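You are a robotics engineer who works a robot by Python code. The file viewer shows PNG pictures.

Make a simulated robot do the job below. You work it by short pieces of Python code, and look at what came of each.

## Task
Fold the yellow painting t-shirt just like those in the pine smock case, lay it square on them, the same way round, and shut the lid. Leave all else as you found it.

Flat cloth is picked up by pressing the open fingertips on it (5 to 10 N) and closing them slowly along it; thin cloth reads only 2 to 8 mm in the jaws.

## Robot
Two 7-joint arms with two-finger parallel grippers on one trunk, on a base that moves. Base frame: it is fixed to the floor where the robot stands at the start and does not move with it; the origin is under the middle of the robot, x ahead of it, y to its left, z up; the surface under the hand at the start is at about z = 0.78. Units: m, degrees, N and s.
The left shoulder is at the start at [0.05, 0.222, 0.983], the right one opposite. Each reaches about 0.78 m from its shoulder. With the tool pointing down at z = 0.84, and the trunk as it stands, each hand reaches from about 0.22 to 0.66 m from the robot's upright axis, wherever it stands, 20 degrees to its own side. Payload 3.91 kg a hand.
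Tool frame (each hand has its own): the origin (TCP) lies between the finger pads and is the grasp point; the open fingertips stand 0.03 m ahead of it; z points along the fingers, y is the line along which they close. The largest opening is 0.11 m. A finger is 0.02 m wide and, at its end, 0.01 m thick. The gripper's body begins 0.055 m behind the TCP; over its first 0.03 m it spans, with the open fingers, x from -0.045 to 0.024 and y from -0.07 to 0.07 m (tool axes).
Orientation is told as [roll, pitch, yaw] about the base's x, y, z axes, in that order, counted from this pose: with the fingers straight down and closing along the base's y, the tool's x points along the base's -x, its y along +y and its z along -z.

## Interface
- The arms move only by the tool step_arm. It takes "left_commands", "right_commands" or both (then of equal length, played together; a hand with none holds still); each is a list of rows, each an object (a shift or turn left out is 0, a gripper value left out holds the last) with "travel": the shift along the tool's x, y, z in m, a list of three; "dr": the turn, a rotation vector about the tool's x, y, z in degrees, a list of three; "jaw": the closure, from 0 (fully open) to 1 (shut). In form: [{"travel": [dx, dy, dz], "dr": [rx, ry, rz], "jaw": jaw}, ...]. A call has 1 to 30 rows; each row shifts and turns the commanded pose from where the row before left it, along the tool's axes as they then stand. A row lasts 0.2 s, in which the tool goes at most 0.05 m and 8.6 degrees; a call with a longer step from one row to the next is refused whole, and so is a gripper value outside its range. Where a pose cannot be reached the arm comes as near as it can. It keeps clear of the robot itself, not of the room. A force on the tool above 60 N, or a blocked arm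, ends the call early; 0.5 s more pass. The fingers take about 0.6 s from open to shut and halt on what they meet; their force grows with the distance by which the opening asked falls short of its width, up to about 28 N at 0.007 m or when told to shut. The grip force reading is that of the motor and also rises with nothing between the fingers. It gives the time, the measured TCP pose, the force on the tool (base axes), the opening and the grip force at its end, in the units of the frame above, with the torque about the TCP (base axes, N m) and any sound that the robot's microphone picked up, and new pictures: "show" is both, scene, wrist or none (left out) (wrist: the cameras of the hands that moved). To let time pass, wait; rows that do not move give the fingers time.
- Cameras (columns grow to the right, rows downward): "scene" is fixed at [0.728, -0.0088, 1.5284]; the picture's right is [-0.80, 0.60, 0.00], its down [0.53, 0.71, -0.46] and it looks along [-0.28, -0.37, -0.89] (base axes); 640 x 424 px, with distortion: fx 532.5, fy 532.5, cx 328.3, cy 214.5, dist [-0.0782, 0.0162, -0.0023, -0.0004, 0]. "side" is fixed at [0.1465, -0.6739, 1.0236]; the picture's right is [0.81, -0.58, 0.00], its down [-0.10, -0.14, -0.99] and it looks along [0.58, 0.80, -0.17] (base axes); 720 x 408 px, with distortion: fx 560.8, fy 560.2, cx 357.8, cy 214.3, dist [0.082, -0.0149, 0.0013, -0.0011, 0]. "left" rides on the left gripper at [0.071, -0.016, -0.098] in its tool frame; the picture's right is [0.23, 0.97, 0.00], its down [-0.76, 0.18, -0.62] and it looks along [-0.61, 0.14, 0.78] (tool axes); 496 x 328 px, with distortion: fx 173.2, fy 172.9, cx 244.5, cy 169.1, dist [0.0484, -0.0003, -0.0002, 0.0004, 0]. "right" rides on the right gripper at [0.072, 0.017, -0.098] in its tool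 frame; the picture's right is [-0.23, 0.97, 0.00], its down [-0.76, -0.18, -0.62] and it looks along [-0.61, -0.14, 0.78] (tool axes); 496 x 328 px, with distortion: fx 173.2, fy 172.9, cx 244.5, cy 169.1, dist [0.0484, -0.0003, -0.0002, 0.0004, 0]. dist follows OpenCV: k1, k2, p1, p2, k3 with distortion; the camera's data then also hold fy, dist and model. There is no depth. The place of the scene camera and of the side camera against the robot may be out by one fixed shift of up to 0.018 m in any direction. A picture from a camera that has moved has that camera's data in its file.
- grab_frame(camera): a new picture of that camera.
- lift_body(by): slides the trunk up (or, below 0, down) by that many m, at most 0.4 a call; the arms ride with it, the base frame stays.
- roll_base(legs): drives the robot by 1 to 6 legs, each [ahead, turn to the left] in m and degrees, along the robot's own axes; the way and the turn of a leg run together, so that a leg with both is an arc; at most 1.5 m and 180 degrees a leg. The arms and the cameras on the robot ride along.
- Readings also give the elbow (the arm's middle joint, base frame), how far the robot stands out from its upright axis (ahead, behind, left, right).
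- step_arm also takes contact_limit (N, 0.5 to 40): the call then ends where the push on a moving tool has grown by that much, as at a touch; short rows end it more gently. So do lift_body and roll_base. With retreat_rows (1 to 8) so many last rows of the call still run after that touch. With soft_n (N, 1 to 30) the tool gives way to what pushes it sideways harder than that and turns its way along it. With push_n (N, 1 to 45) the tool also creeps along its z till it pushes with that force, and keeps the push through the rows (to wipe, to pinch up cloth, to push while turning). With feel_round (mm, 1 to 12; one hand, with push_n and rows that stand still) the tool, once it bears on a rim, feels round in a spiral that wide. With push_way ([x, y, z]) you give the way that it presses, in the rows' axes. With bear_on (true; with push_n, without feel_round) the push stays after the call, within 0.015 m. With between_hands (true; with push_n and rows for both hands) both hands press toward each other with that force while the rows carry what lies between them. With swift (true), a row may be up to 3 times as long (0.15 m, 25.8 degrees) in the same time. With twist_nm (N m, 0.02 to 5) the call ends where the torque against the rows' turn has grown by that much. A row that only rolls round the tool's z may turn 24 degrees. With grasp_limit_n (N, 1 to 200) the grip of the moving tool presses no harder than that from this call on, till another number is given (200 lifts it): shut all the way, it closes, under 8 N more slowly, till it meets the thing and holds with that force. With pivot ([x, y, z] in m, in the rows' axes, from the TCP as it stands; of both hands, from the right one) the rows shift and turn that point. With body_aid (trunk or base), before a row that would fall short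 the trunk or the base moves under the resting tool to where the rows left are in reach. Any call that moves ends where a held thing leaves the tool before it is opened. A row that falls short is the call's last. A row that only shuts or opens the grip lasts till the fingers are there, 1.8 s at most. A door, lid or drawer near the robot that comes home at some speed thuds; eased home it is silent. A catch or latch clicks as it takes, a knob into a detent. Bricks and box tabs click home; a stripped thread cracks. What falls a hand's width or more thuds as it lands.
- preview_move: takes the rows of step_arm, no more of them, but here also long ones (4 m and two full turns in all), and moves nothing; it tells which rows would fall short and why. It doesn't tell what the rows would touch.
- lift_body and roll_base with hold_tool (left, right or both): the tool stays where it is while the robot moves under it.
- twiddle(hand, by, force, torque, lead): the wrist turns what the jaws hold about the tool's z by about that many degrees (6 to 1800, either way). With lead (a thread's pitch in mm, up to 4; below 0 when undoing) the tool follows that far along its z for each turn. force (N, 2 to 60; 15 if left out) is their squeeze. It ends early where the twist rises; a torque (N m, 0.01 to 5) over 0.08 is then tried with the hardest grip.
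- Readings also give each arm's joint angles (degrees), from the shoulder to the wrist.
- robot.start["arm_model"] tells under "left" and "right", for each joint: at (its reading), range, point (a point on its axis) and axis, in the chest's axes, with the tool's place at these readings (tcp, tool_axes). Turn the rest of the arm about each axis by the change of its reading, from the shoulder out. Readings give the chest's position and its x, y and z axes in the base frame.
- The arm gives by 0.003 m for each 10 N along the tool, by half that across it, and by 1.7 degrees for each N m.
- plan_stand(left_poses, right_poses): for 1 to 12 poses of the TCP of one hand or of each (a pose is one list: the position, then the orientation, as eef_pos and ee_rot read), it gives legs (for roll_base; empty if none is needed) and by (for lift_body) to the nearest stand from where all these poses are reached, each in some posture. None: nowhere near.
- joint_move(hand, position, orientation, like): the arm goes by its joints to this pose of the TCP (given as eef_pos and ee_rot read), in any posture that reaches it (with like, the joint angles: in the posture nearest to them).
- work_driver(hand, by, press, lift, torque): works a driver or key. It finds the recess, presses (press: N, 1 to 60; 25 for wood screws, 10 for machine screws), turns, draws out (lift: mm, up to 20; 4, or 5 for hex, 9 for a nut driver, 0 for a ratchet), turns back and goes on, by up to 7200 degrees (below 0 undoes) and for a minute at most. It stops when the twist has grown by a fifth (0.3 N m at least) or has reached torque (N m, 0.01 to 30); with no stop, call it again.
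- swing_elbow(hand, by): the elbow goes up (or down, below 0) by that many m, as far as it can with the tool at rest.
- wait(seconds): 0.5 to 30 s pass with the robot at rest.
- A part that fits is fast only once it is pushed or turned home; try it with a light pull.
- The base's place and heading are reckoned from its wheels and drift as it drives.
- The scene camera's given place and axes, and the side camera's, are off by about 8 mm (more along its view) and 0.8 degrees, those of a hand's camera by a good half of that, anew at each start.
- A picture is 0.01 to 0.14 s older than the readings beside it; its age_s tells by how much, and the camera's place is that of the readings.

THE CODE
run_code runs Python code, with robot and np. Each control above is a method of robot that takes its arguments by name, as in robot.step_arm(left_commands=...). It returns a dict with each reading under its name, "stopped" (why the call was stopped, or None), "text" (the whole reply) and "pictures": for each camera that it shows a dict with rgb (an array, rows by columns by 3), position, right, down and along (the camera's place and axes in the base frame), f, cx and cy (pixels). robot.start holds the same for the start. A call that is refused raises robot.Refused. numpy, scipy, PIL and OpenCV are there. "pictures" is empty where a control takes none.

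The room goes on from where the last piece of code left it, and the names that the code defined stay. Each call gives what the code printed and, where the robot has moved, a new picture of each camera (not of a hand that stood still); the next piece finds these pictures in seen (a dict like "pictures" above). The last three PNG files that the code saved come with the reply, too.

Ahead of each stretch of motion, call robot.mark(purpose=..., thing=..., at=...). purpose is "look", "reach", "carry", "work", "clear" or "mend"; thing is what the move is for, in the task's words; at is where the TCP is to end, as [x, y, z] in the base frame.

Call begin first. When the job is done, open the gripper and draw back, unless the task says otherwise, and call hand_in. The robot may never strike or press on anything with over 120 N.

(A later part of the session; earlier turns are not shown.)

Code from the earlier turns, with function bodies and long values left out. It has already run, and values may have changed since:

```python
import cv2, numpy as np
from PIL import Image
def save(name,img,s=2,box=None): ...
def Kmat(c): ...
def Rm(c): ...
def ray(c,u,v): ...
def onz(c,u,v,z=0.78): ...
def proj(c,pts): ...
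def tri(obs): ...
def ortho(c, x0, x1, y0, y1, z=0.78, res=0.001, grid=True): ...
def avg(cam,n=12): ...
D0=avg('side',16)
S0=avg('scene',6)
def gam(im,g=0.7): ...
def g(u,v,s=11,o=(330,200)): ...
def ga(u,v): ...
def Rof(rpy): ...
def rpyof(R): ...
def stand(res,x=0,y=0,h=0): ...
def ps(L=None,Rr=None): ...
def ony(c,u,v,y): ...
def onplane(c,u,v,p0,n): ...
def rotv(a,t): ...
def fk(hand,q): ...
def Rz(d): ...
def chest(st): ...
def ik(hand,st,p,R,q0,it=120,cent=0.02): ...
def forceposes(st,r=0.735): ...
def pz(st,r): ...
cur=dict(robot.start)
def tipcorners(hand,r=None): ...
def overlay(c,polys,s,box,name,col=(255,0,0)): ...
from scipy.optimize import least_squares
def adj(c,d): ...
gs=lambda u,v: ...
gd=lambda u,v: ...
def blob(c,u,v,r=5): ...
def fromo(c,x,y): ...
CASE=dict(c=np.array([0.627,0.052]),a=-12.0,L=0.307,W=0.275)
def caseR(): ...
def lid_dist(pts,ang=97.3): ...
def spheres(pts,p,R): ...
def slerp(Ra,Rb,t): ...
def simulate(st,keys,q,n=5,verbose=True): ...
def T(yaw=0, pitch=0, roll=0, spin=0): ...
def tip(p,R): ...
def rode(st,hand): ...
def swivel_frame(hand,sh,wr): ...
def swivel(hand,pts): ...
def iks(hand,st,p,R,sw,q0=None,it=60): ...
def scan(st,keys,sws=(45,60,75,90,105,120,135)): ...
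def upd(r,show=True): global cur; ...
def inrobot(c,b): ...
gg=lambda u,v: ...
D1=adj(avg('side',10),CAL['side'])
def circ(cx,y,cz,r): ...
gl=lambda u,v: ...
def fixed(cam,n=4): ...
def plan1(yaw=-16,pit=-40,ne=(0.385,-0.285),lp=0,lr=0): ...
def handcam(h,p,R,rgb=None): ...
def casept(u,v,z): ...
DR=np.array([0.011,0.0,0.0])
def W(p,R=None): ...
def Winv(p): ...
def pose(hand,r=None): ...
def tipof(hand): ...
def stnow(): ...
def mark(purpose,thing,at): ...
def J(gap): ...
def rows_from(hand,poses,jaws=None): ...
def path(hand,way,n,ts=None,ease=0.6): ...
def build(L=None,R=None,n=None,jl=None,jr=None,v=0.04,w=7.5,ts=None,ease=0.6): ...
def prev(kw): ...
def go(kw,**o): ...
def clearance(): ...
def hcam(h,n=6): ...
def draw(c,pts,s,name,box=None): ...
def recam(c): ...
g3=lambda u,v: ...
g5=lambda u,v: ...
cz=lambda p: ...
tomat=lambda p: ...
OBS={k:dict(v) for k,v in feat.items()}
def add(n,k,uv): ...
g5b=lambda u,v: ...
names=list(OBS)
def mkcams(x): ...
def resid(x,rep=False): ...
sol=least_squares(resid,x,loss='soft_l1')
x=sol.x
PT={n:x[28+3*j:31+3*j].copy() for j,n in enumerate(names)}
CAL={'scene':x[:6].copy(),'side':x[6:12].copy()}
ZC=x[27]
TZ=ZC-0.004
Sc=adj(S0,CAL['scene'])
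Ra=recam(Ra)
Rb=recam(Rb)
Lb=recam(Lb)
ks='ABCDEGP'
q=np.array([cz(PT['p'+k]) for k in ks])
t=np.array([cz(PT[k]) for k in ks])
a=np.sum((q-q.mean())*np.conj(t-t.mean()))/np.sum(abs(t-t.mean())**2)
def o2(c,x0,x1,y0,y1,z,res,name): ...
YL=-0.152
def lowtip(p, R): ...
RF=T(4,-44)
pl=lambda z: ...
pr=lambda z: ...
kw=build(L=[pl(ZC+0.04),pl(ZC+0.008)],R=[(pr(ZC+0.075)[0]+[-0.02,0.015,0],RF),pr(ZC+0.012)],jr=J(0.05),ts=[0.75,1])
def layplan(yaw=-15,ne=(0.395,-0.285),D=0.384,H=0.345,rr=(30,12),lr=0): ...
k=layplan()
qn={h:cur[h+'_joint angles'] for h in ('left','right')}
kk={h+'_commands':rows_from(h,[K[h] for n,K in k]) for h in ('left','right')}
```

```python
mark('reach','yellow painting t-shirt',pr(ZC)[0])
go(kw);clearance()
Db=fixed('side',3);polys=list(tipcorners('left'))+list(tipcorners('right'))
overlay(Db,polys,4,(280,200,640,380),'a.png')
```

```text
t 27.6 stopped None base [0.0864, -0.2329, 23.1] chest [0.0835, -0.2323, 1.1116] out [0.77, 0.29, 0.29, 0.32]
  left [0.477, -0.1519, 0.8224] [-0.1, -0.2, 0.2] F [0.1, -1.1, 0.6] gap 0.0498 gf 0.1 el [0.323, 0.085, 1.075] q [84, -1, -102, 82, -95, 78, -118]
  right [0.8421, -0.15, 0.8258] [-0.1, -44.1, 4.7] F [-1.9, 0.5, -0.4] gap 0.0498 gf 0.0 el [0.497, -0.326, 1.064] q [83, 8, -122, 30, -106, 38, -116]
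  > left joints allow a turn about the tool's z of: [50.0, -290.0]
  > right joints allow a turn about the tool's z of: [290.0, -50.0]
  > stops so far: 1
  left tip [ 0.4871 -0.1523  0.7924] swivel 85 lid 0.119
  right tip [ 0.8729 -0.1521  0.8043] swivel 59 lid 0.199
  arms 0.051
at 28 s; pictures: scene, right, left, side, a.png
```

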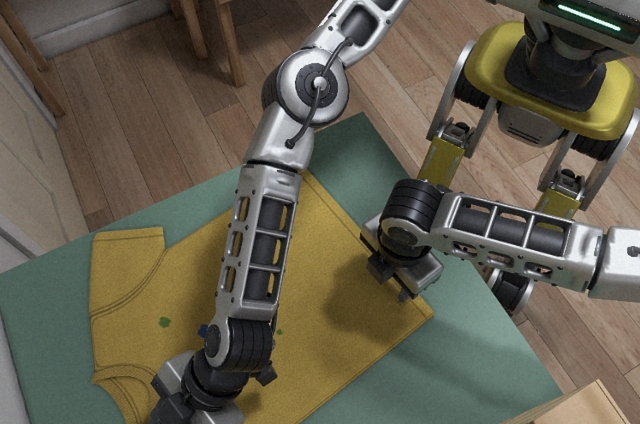

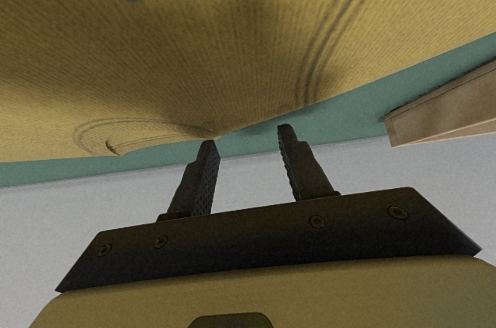

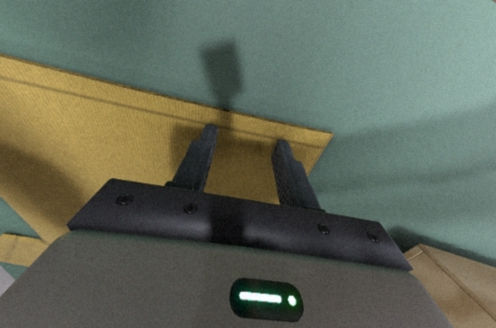

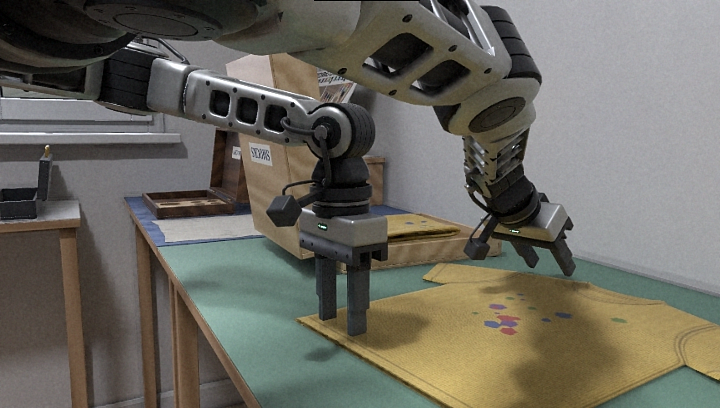

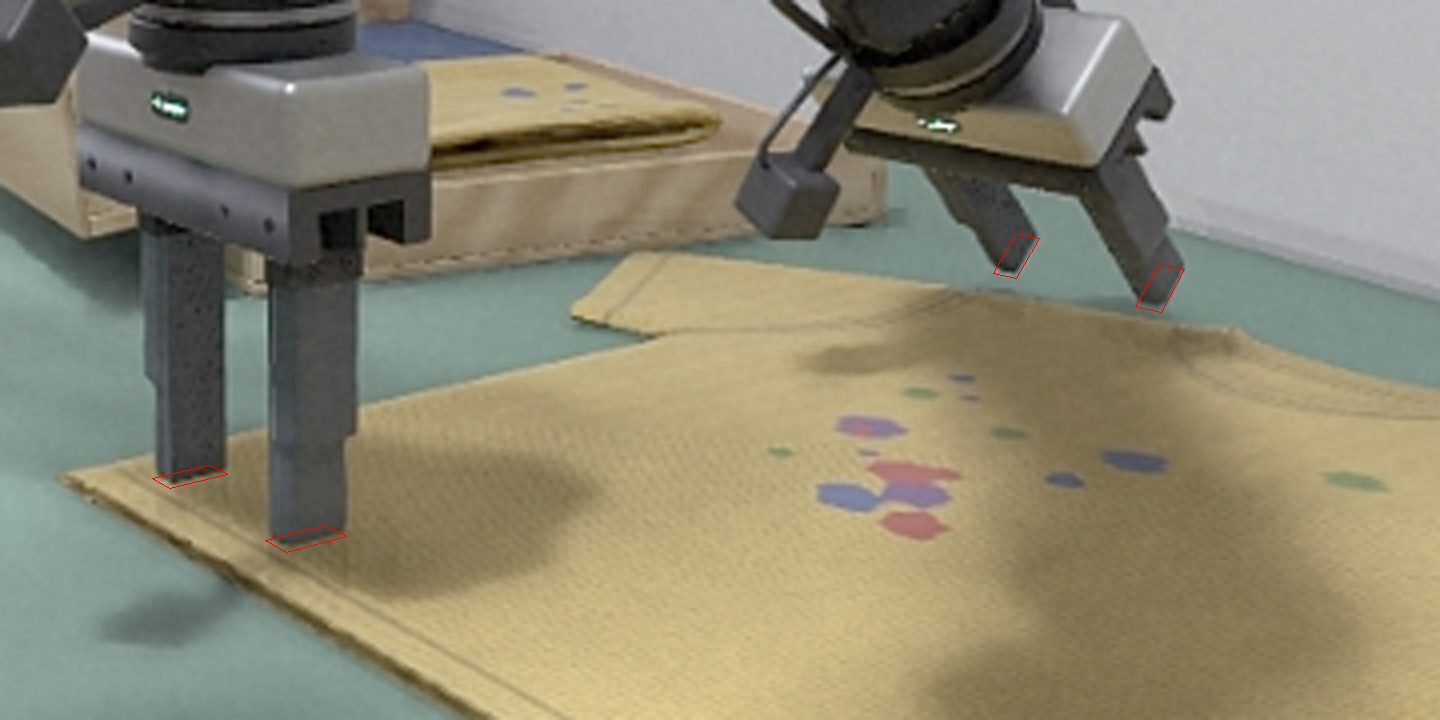

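```python
def pinch(hand,g0,f=8,n=8,still=4,shift=None,**o):
    p,R=pose(hand);rows=[{'travel':[0,0,0],'jaw':J(g0)} for _ in range(still)]
    for i in range(n):
        rows.append({'travel':[0,0,0] if shift is None else (R.T@np.array(shift)/n).tolist(),'jaw':J(g0*(1-(i+1)/n))})
    rows+=[{'travel':[0,0,0],'jaw':1.0}]
    r=go({hand+'_commands':rows},push_n=f,push_way=(R.T@np.array([0,0,-1.])).tolist(),**o);print('tip',tipof(hand));return r
mark('reach','yellow painting t-shirt',pl(ZC)[0])
pinch('left',0.05)
c=hcam('left',4);save('a.png',gam(c['rgb']),5,(130,60,380,220))
Db=fixed('side',3);save('b.png',gam(Db['rgb']),7,(280,270,440,380))
```

```text
t 35.7 stopped None base [0.0864, -0.2329, 23.1] chest [0.0832, -0.2323, 1.1116] out [0.77, 0.29, 0.29, 0.32]
  left [0.4772, -0.1522, 0.8122] [0.0, -0.3, 0.2] F [1.1, -0.3, 8.8] gap 0.0064 gf 4.4 el [0.323, 0.083, 1.07] q [83, -1, -102, 81, -96, 77, -119]
  right [0.8419, -0.1502, 0.8258] [-0.1, -44.1, 4.6] F [-1.2, 0.4, -0.2] gap 0.0498 gf 0.0 el [0.497, -0.326, 1.063] q [83, 8, -122, 30, -106, 38, -116]
  > left joints allow a turn about the tool's z of: [50.0, -320.0]
  > stops so far: 1
tip [ 0.4873 -0.1525  0.7822]
at 36 s; pictures: scene, left, side, a.png, b.png
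```

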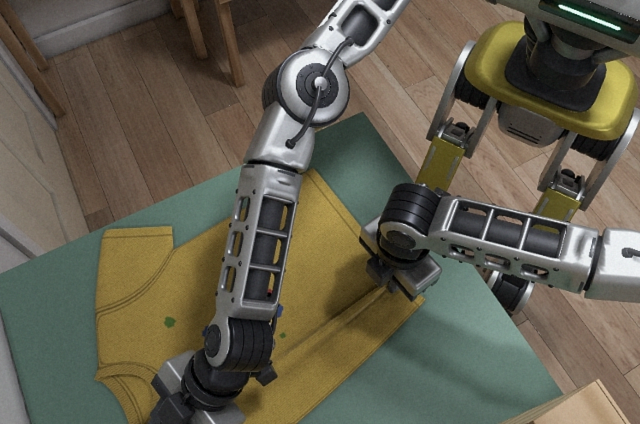

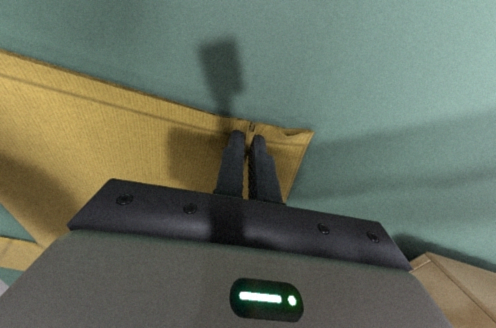

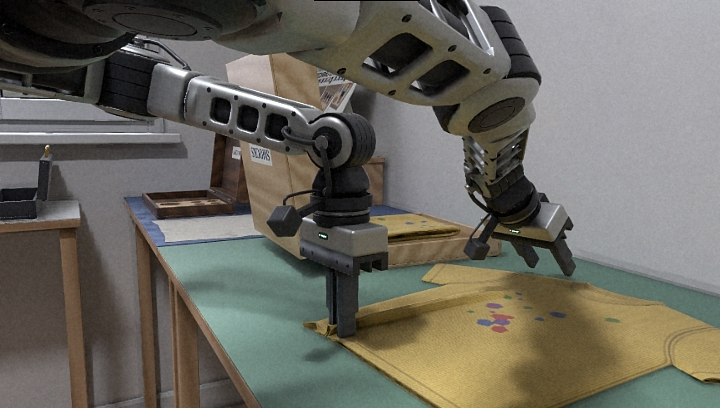

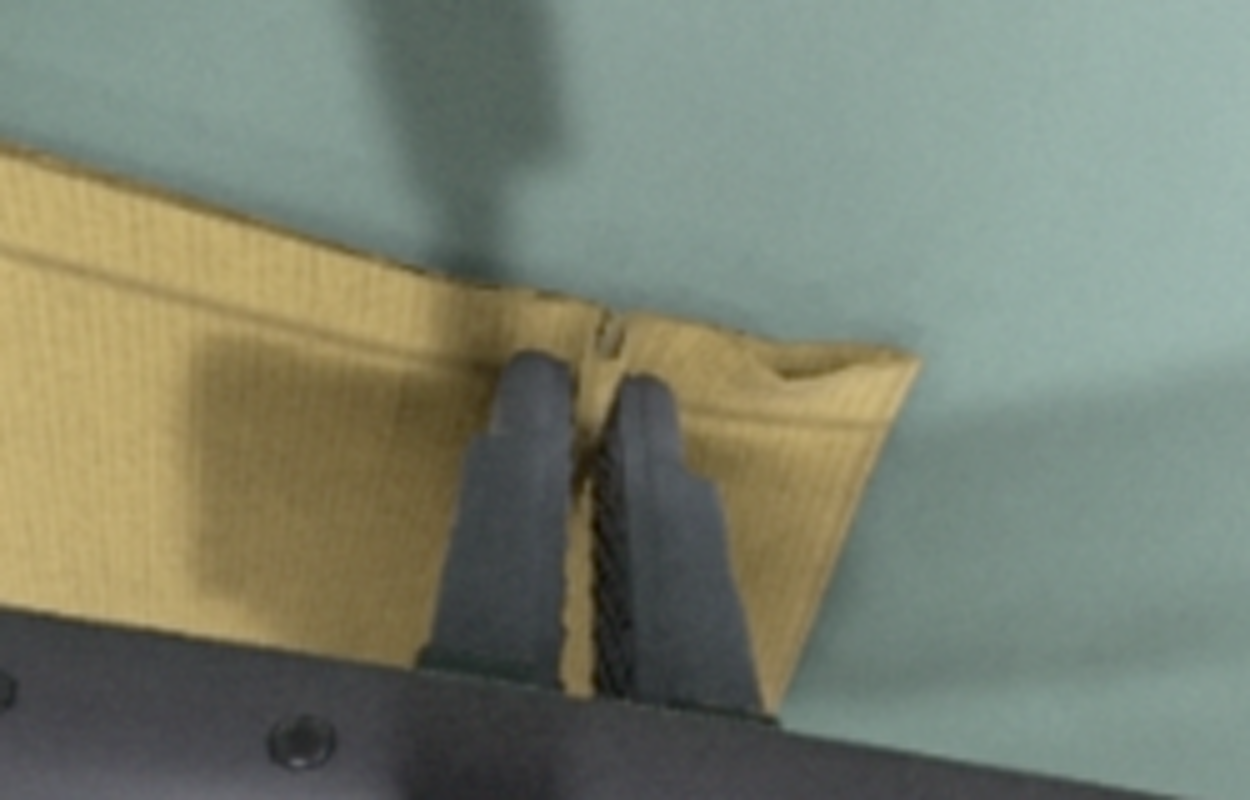

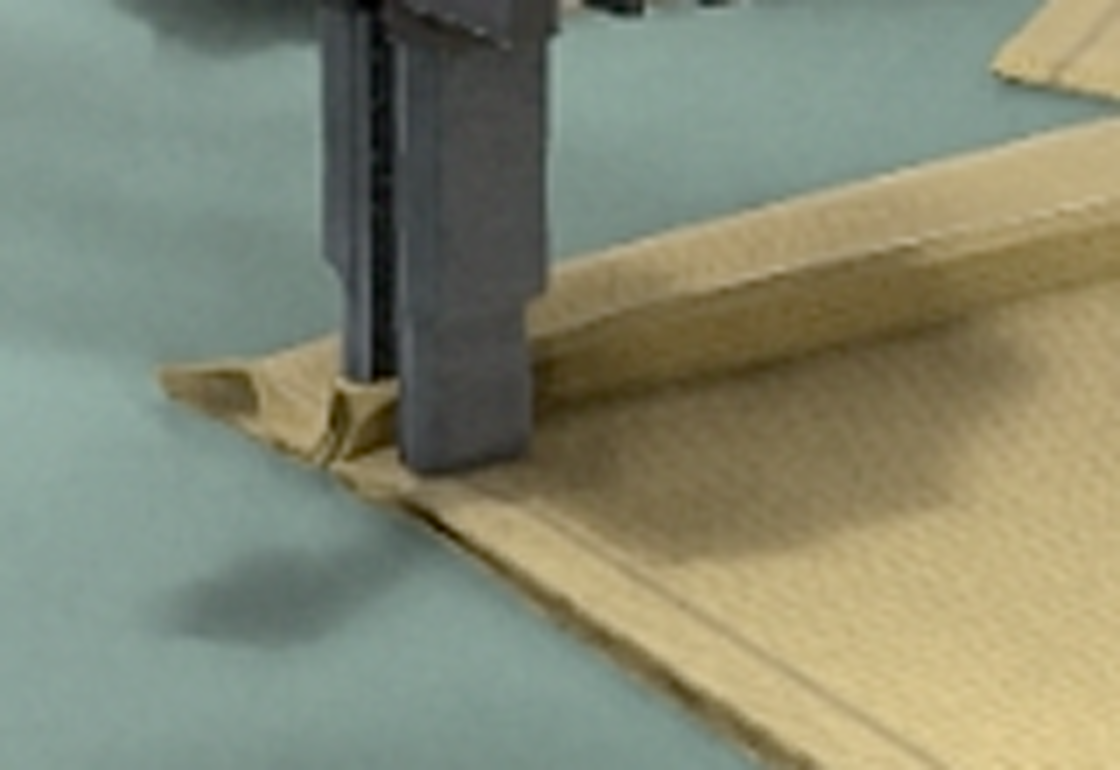

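```python
Sb=fixed('scene');Db=fixed('side',8);Rb2=hcam('right',6)
o2(Sb,0.42,0.98,-0.54,0.06,ZC,0.0006,'a.png')
o2(Db,0.42,0.98,-0.54,0.06,ZC,0.0006,'b.png')
o2(Rb2,0.76,0.96,-0.33,-0.03,ZC,0.0003,'c.png')
```

```text
at 36 s; pictures: a.png, b.png, c.png
```

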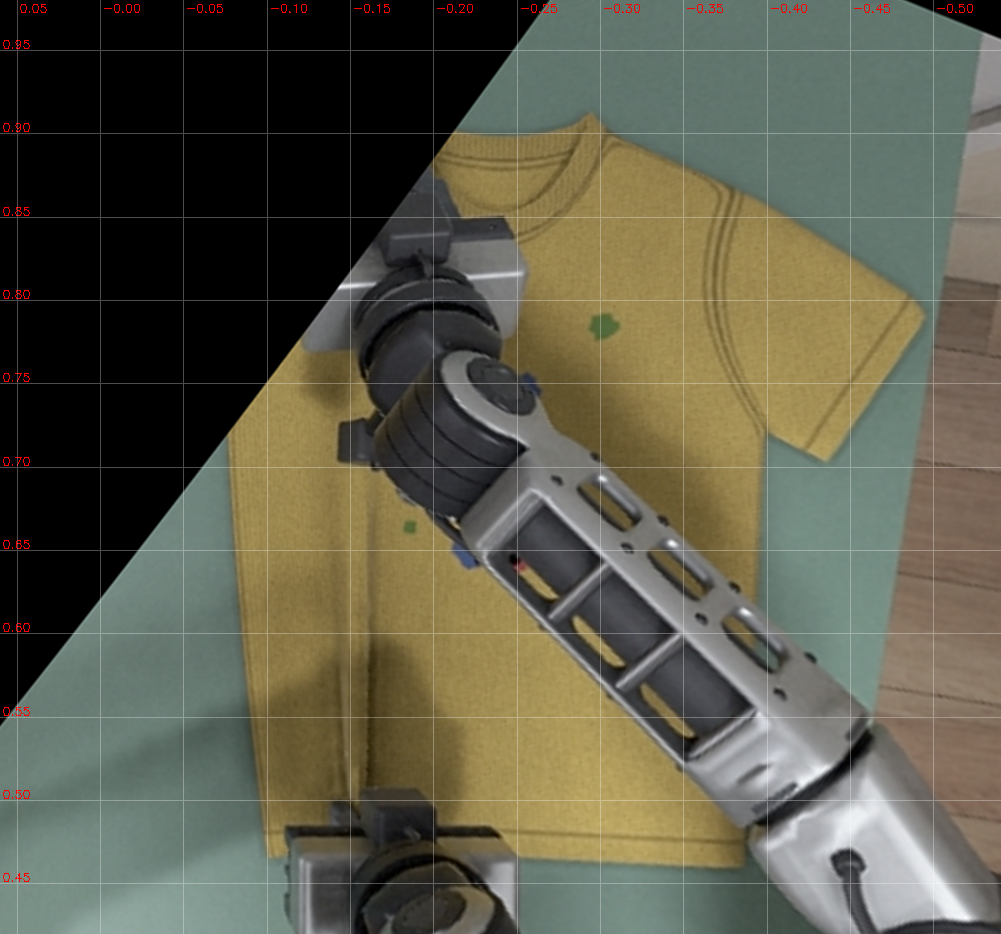

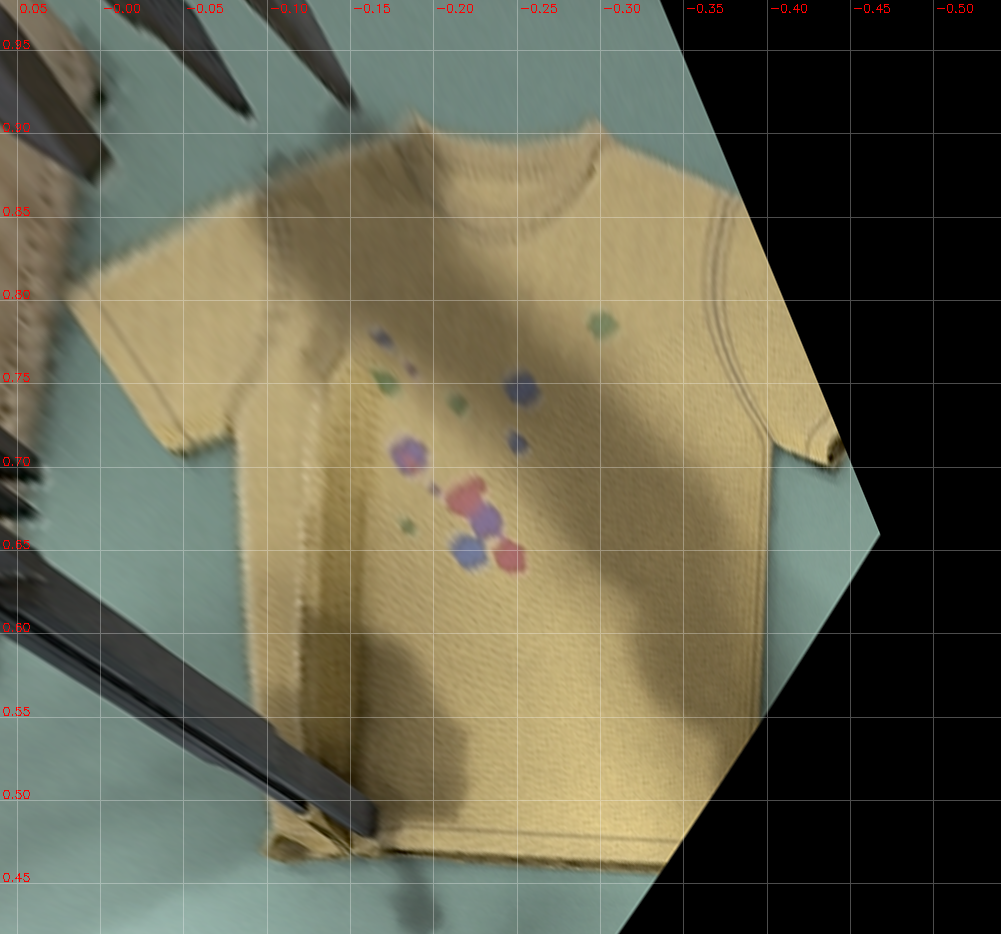

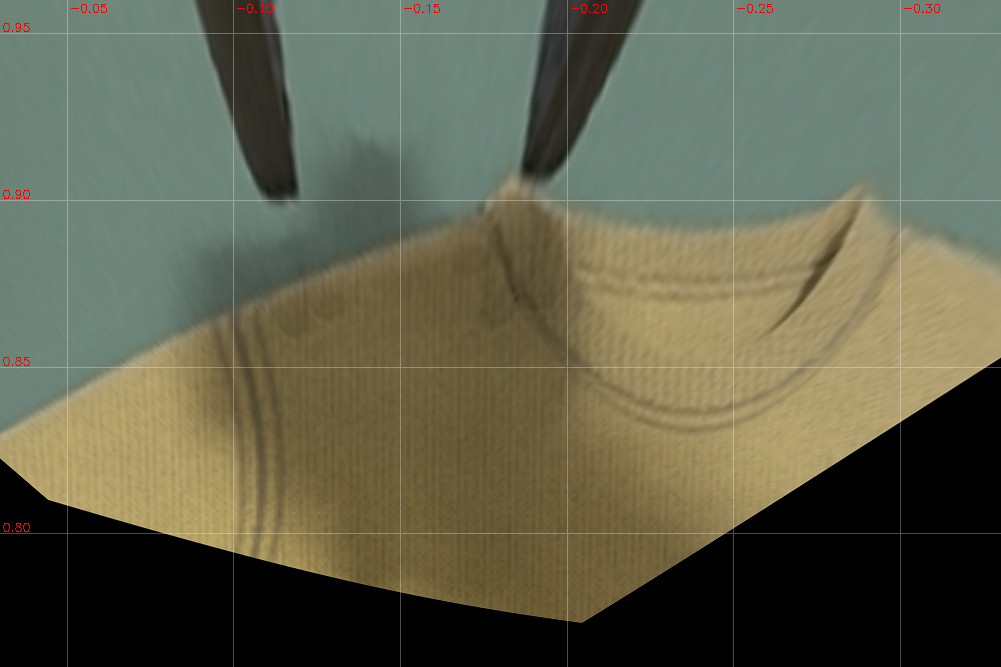

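```python
mark('reach','yellow painting t-shirt',pr(ZC)[0])
pinch('right',0.05,still=5)
c=hcam('right',4);save('a.png',gam(c['rgb']),5,(130,60,380,220))
Db=fixed('side',4);save('b.png',gam(Db['rgb']),5,(400,220,680,350))
```

```text
t 44.9 stopped None base [0.0864, -0.2329, 23.1] chest [0.0822, -0.2324, 1.1116] out [0.76, 0.29, 0.29, 0.3]
  left [0.4771, -0.1523, 0.8123] [0.1, -0.4, 0.3] F [1.6, 0.0, 8.2] gap 0.0064 gf 3.8 el [0.323, 0.083, 1.07] q [83, -1, -103, 81, -96, 77, -119]
  right [0.8433, -0.1494, 0.8099] [0.0, -44.6, 4.5] F [-2.0, -1.1, 8.9] gap 0.0062 gf 3.8 el [0.487, -0.312, 1.044] q [79, 5, -121, 22, -105, 36, -119]
  > right joints allow a turn about the tool's z of: [290.0, -50.0]
  > stops so far: 1
tip [ 0.8743 -0.1515  0.7885]
at 45 s; pictures: scene, right, side, a.png, b.png
```

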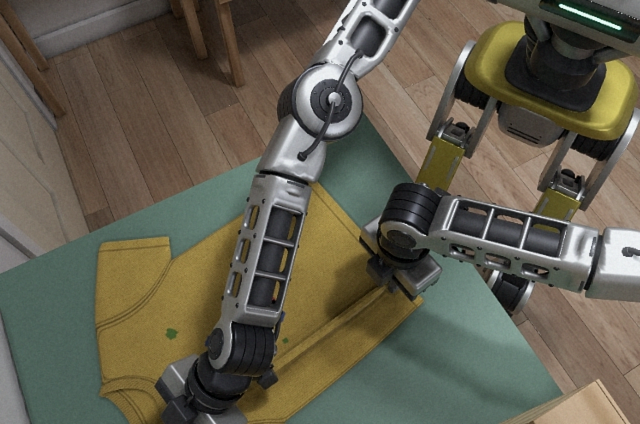

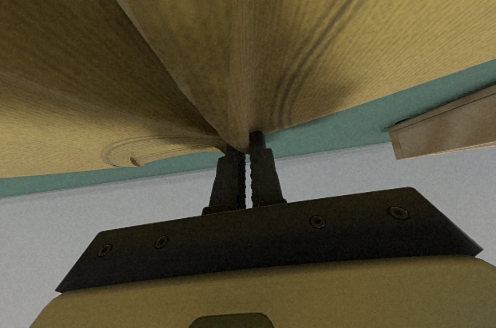

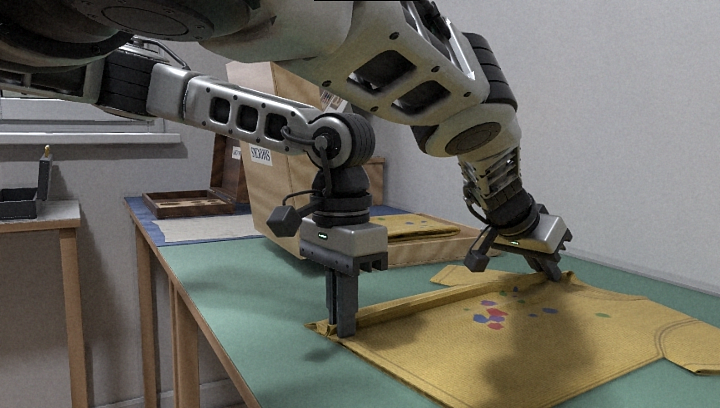

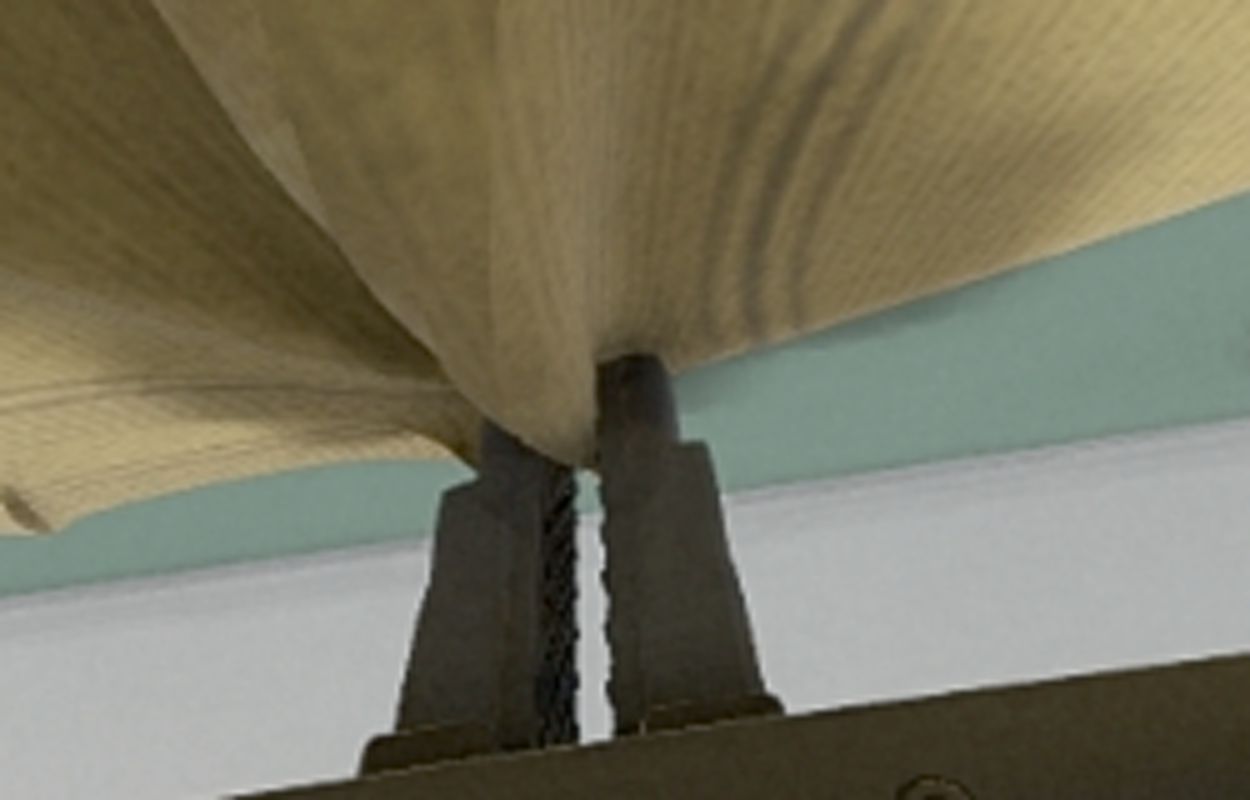

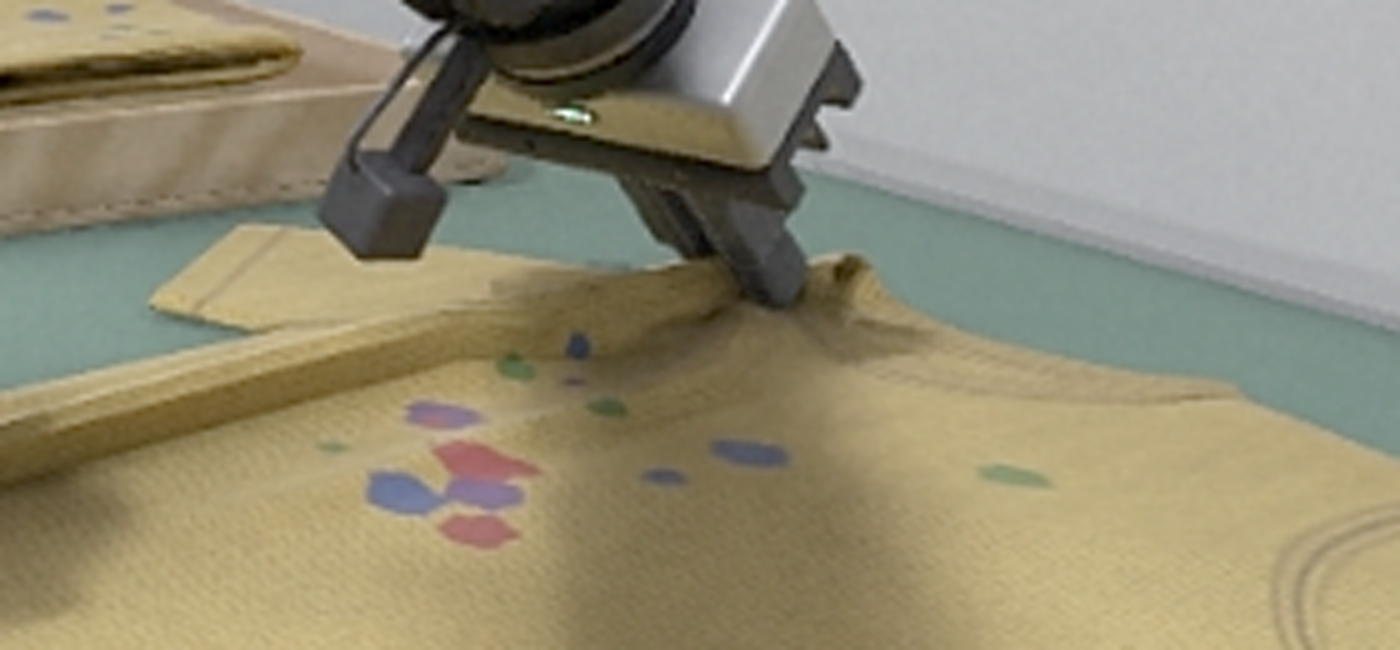

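```python
GL=pose('left')[1];GR=pose('right')[1];nL=tipof('left');nR=tipof('right');Dd=np.linalg.norm((nR-nL)[:2]);dzR=nR[2]-nL[2];print(Dd,dzR)
def line(ne,yaw,rollR=0,rollL=0,D=None):
    ne=np.array(ne,float);fe=ne+(D or Dd)*Rz(yaw)[:,0]+[0,0,dzR]
    return tip(ne,Rz(yaw)@rotv([1,0,0],np.radians(rollL))@GL),tip(fe,Rz(yaw)@rotv([1,0,0],np.radians(rollR))@GR)
def two(states,**o):
    ls=[line(*s) for s in states];return build(L=[a for a,b in ls],R=[b for a,b in ls],**o)
kw=two([([0.484,-0.152,0.86],0,8),([0.472,-0.145,0.975],0,22)],ts=[0.4,1],v=0.022)
prev(kw)
mark('work','yellow painting t-shirt',line([0.472,-0.145,0.975],0,22)[1][0])
go(kw);clearance()
```

```text
0.3870166498838865 0.006238441849944043
12 rows: every row is in reach
t 47.9 stopped None base [0.0864, -0.2329, 23.1] chest [0.0837, -0.2322, 1.1115] out [0.75, 0.29, 0.29, 0.42]
  left [0.4623, -0.1436, 1.0016] [-0.3, 0.0, 0.2] F [1.7, 0.2, -0.3] gap 0.0034 gf 27.7 el [0.313, 0.104, 1.167] q [100, 3, -87, 88, -79, 94, -117]
  right [0.8285, -0.1514, 0.9951] [29.9, -41.6, -16.2] F [-2.5, 1.0, -1.0] gap 0.0036 gf 27.9 el [0.51, -0.427, 1.165] q [103, 28, -115, 62, -106, 39, -103]
  > left joints allow a turn about the tool's z of: [50.0, -330.0]
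  > right joints allow a turn about the tool's z of: [290.0, -70.0]
  > stops so far: 1
  left tip [ 0.4723 -0.1439  0.9716] swivel 86 lid 0.125
  right tip [ 0.8593 -0.1455  0.9757] swivel 68 lid 0.230
  arms 0.111
at 48 s; pictures: scene, right, left, side
```

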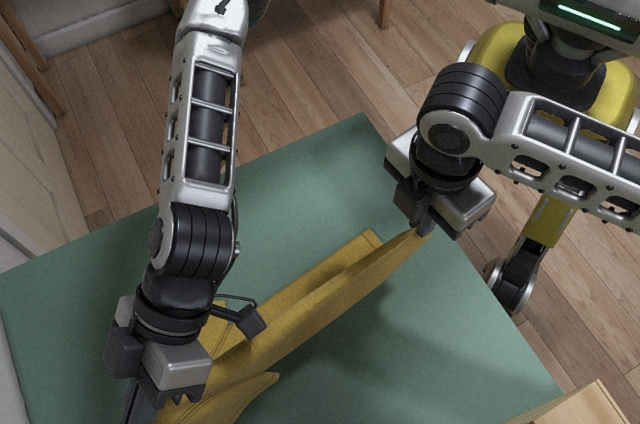

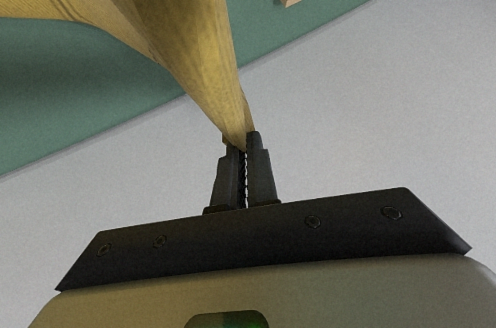

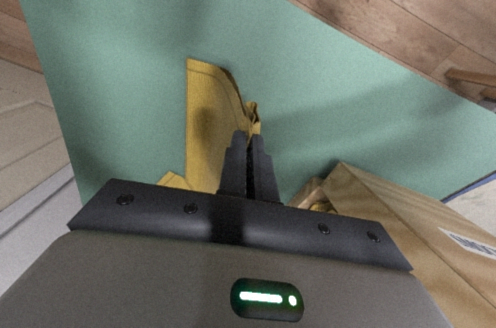

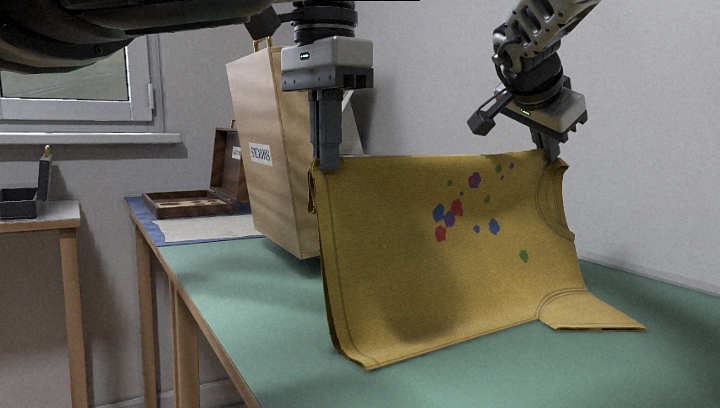

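```python
kw=two([([0.468,-0.085,1.06],-2,32),([0.466,-0.018,1.126],-5,42)],v=0.02)
prev(kw)
mark('work','yellow painting t-shirt',line([0.466,-0.018,1.126],-5,42)[1][0])
go(kw);clearance()
```

```text
13 rows: every row is in reach
t 51.6 stopped None base [0.0864, -0.2329, 23.1] chest [0.0837, -0.2322, 1.1126] out [0.78, 0.29, 0.36, 0.36]
  left [0.4535, -0.0181, 1.1561] [0.1, -0.7, -4.5] F [1.7, -1.0, -1.1] gap 0.0034 gf 28.5 el [0.24, 0.159, 1.26] q [121, 19, -88, 81, -63, 105, -141]
  right [0.8185, -0.061, 1.1461] [53.3, -33.7, -36.0] F [-1.8, 0.9, -2.2] gap 0.0036 gf 28.2 el [0.495, -0.368, 1.209] q [110, 16, -107, 49, -99, 41, -94]
  > left joints allow a turn about the tool's z of: [30.0, -340.0]
  > right joints allow a turn about the tool's z of: [270.0, -70.0]
  > stops so far: 1
  left tip [ 0.465  -0.0182  1.1261] swivel 79 lid 0.108
  right tip [ 0.8515 -0.0509  1.1312] swivel 72 lid 0.151
  arms 0.141
at 52 s; pictures: scene, right, left, side
```

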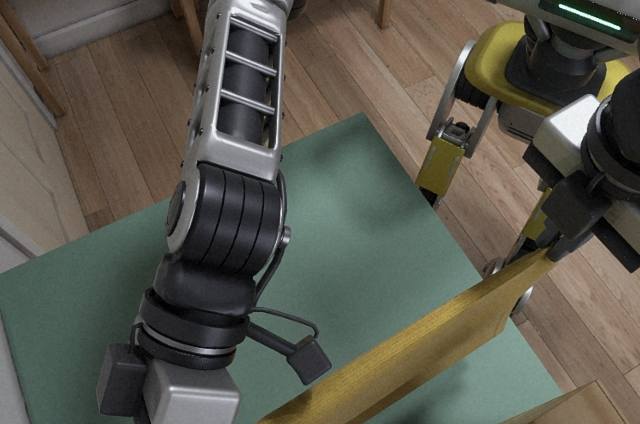

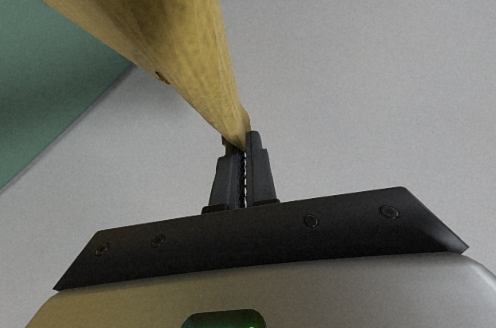

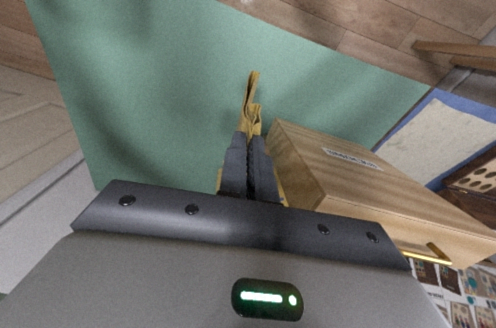

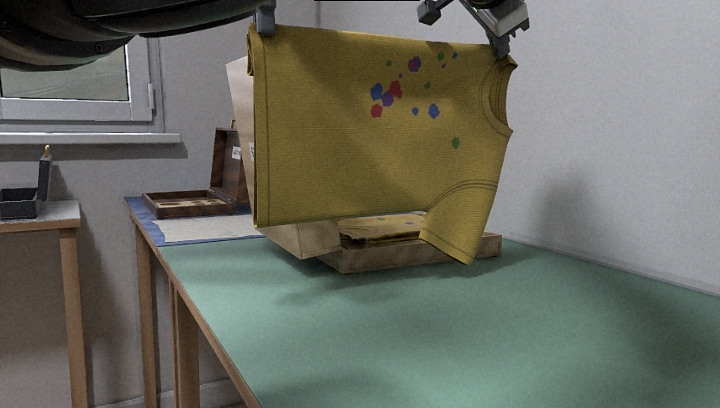

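```python
Db=fixed('side',3);Lc=hcam('left',3)
print('sleeve tip',onplane(Db,470.5,264,tipof('left'),Rz(-5)[:,1]),'low corner',tri([(Db,419,237),(Lc,218,170)]),'hem corner',tri([(Db,257,228),(Lc,256,72)]))
def st_(ne,yaw,h,rR,rL=0): return ([ne[0],ne[1],TZ+h],yaw,rR,rL)
A=[st_((0.462,-0.030),-11,0.315,40),st_((0.456,-0.052),-15.5,0.262,36),st_((0.443,-0.105),-16.5,0.215,33)]
B=[st_((0.42,-0.19),-17,0.13,26,-2),st_((0.395,-0.278),-17,0.04,16,-4),st_((0.389,-0.298),-17,0.016,12,-5)]
for s in A+B: print(np.round(line(*s)[0][0],3),np.round(line(*s)[1][0],3))
kw=two(A+B,n=30,ts=[0.12,0.27,0.42,0.67,0.92,1],ease=0.2);prev(kw);
kw=two(A,n=14,ts=[0.3,0.65,1],ease=0.4);prev(kw);
```

```text
sleeve tip [ 0.8093 -0.0483  0.7962] low corner (array([ 0.7096, -0.0547,  0.8641]), [0.01753067634245752, 0.017530676342457596]) hem corner (array([ 0.4578, -0.0011,  0.8857]), [0.0005236846074495057, 0.0005236846074495194])
[ 0.462 -0.03   1.126] [ 0.818 -0.114  1.117]
[ 0.456 -0.052  1.073] [ 0.805 -0.163  1.065]
[ 0.443 -0.105  1.026] [ 0.79  -0.221  1.019]
[ 0.42  -0.189  0.94 ] [ 0.767 -0.307  0.935]
[ 0.395 -0.276  0.85 ] [ 0.743 -0.392  0.847]
[ 0.39  -0.295  0.826] [ 0.737 -0.411  0.823]
30 rows: every row is in reach
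14 rows: every row is in reach
at 53 s; pictures: scene, side
```

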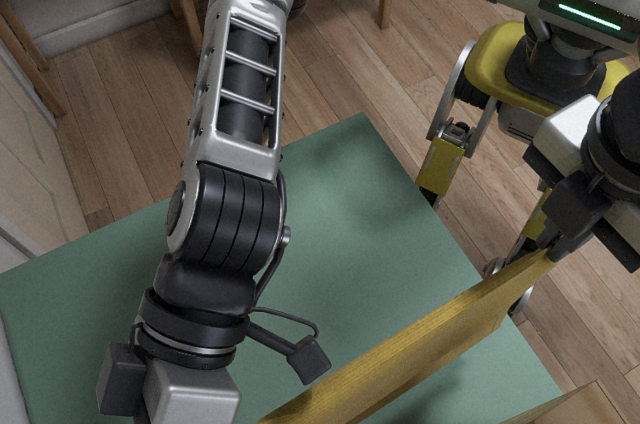

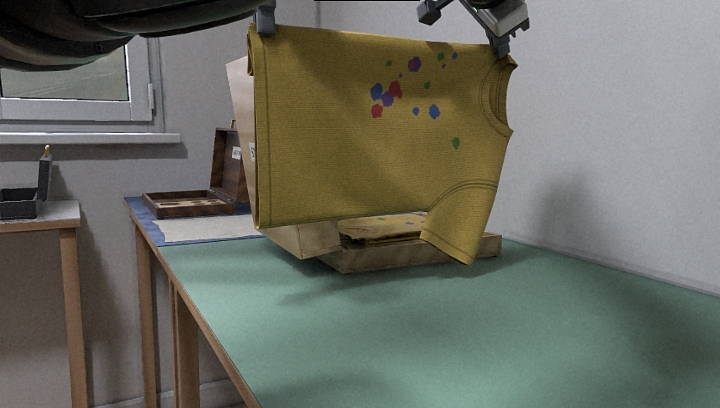

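```python
mark('work','yellow painting t-shirt',line(*B[-1])[1][0])
go(kw);clearance()
```

```text
t 56.4 stopped None base [0.0864, -0.2329, 23.1] chest [0.0836, -0.2322, 1.1135] out [0.68, 0.29, 0.32, 0.48]
  left [0.4317, -0.1046, 1.025] [0.4, -0.4, -16.4] F [1.8, 0.1, 0.1] gap 0.0034 gf 29.0 el [0.281, 0.142, 1.212] q [110, 12, -92, 99, -71, 89, -134]
  right [0.7811, -0.2183, 1.0195] [43.7, -38.2, -41.8] F [-1.7, 1.2, -0.1] gap 0.0036 gf 28.5 el [0.49, -0.502, 1.197] q [114, 42, -122, 90, -129, 48, -60]
  > left joints allow a turn about the tool's z of: [40.0, -350.0]
  > right joints allow a turn about the tool's z of: [280.0, -120.0]
  > stops so far: 1
  left tip [ 0.4423 -0.1044  0.995 ] swivel 77 lid 0.132
  right tip [ 0.8143 -0.215   1.0025] swivel 67 lid 0.248
  arms 0.145
at 56 s; pictures: scene, right, left, side
```

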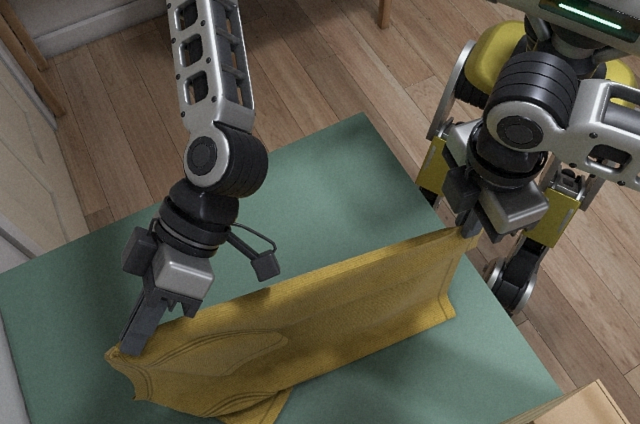

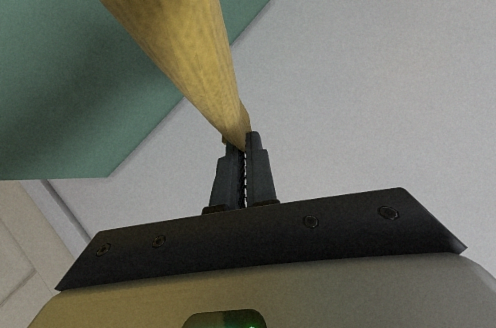

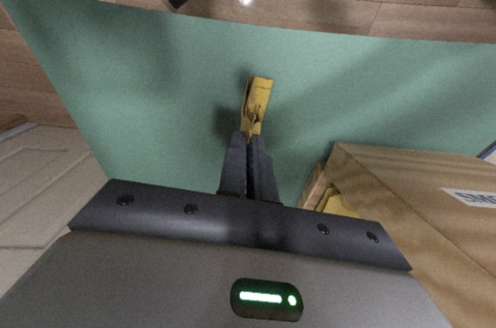

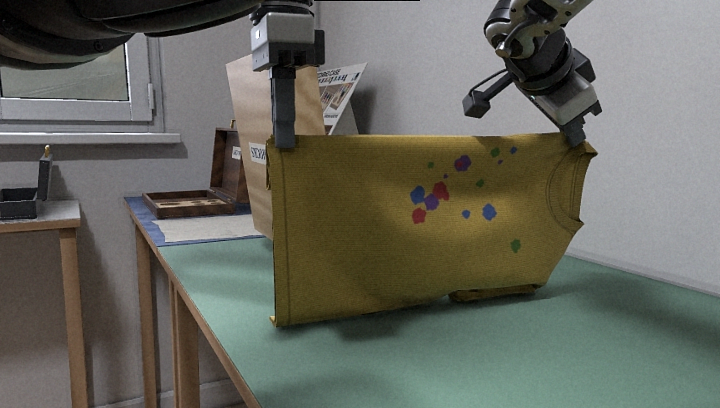

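```python
Db=fixed('side',4);Sb=fixed('scene',4)
save('a.png',gam(Db['rgb']),4,(250,200,620,350));save('b.png',gam(Sb['rgb']),3.5,(80,200,500,424))
```

```text
at 57 s; pictures: a.png, b.png
```

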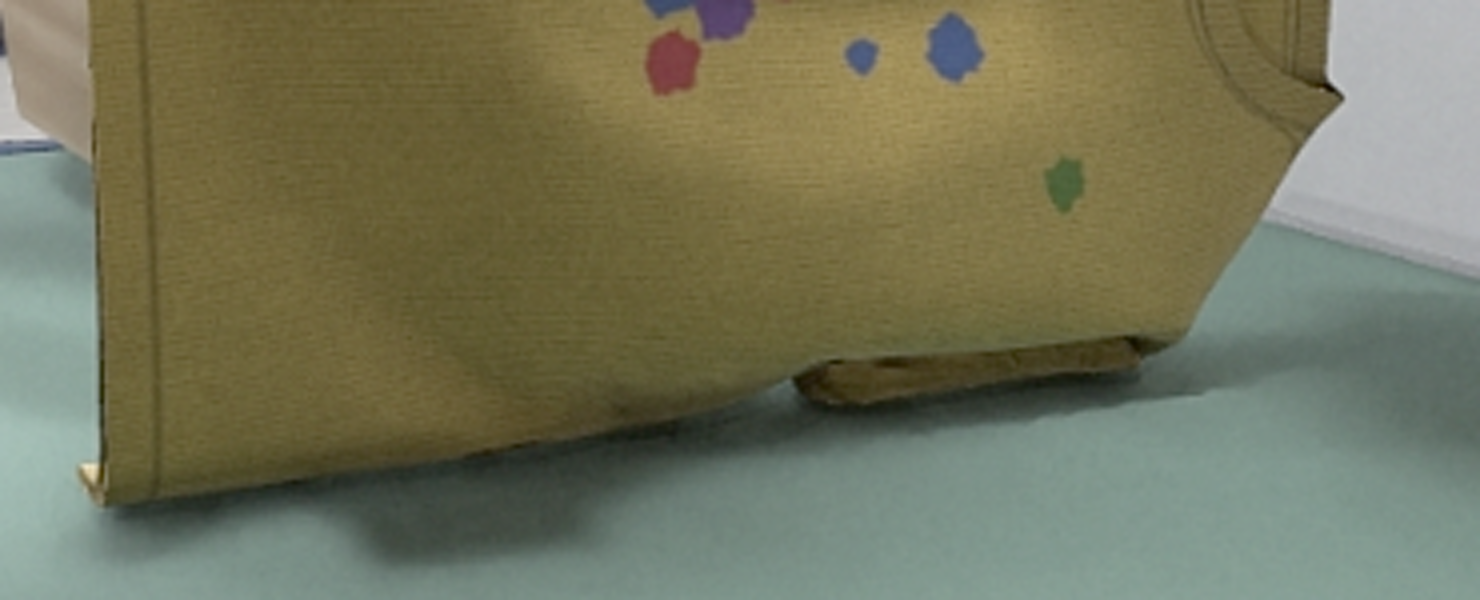

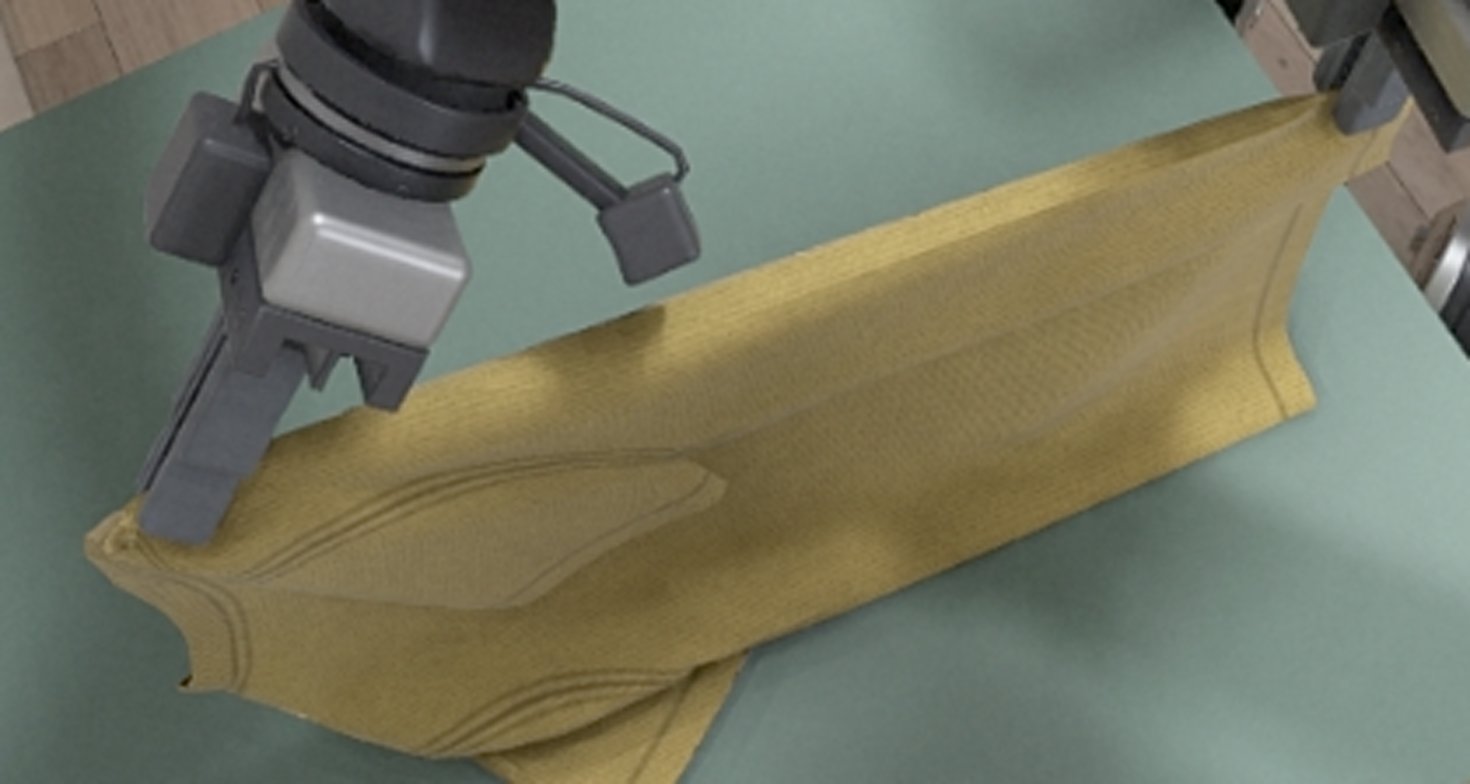

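```python
kw=two(B,n=16,ts=[0.42,0.87,1],ease=0.4);prev(kw);
go(kw);clearance()
Db=fixed('side',4);Sb=fixed('scene',4)
o2(Sb,0.3,0.98,-0.54,0.06,ZC,0.0006,'a.png')
save('b.png',gam(Db['rgb']),3.5,(300,220,720,408))
```

```text
16 rows: every row is in reach
t 61.1 stopped None base [0.0864, -0.2329, 23.1] chest [0.0836, -0.2322, 1.1129] out [0.56, 0.29, 0.29, 0.56]
  left [0.3812, -0.2969, 0.8271] [-4.9, -0.1, -16.5] F [2.0, 1.0, 0.0] gap 0.0034 gf 28.1 el [0.341, -0.011, 1.109] q [90, -20, -109, 88, -87, 67, -112]
  right [0.7292, -0.4093, 0.8238] [16.9, -43.8, -24.0] F [-2.2, 1.1, -0.1] gap 0.0036 gf 28.8 el [0.447, -0.606, 1.108] q [93, 66, -125, 100, -153, 47, -67]
  > left joints allow a turn about the tool's z of: [60.0, -280.0]
  > right joints allow a turn about the tool's z of: [260.0, -110.0]
  > stops so far: 1
  left tip [ 0.3892 -0.2988  0.7972] swivel 76 lid 0.147
  right tip [ 0.7586 -0.4121  0.8031] swivel 67 lid 0.410
  arms 0.128
at 61 s; pictures: scene, right, left, side, a.png, b.png
```

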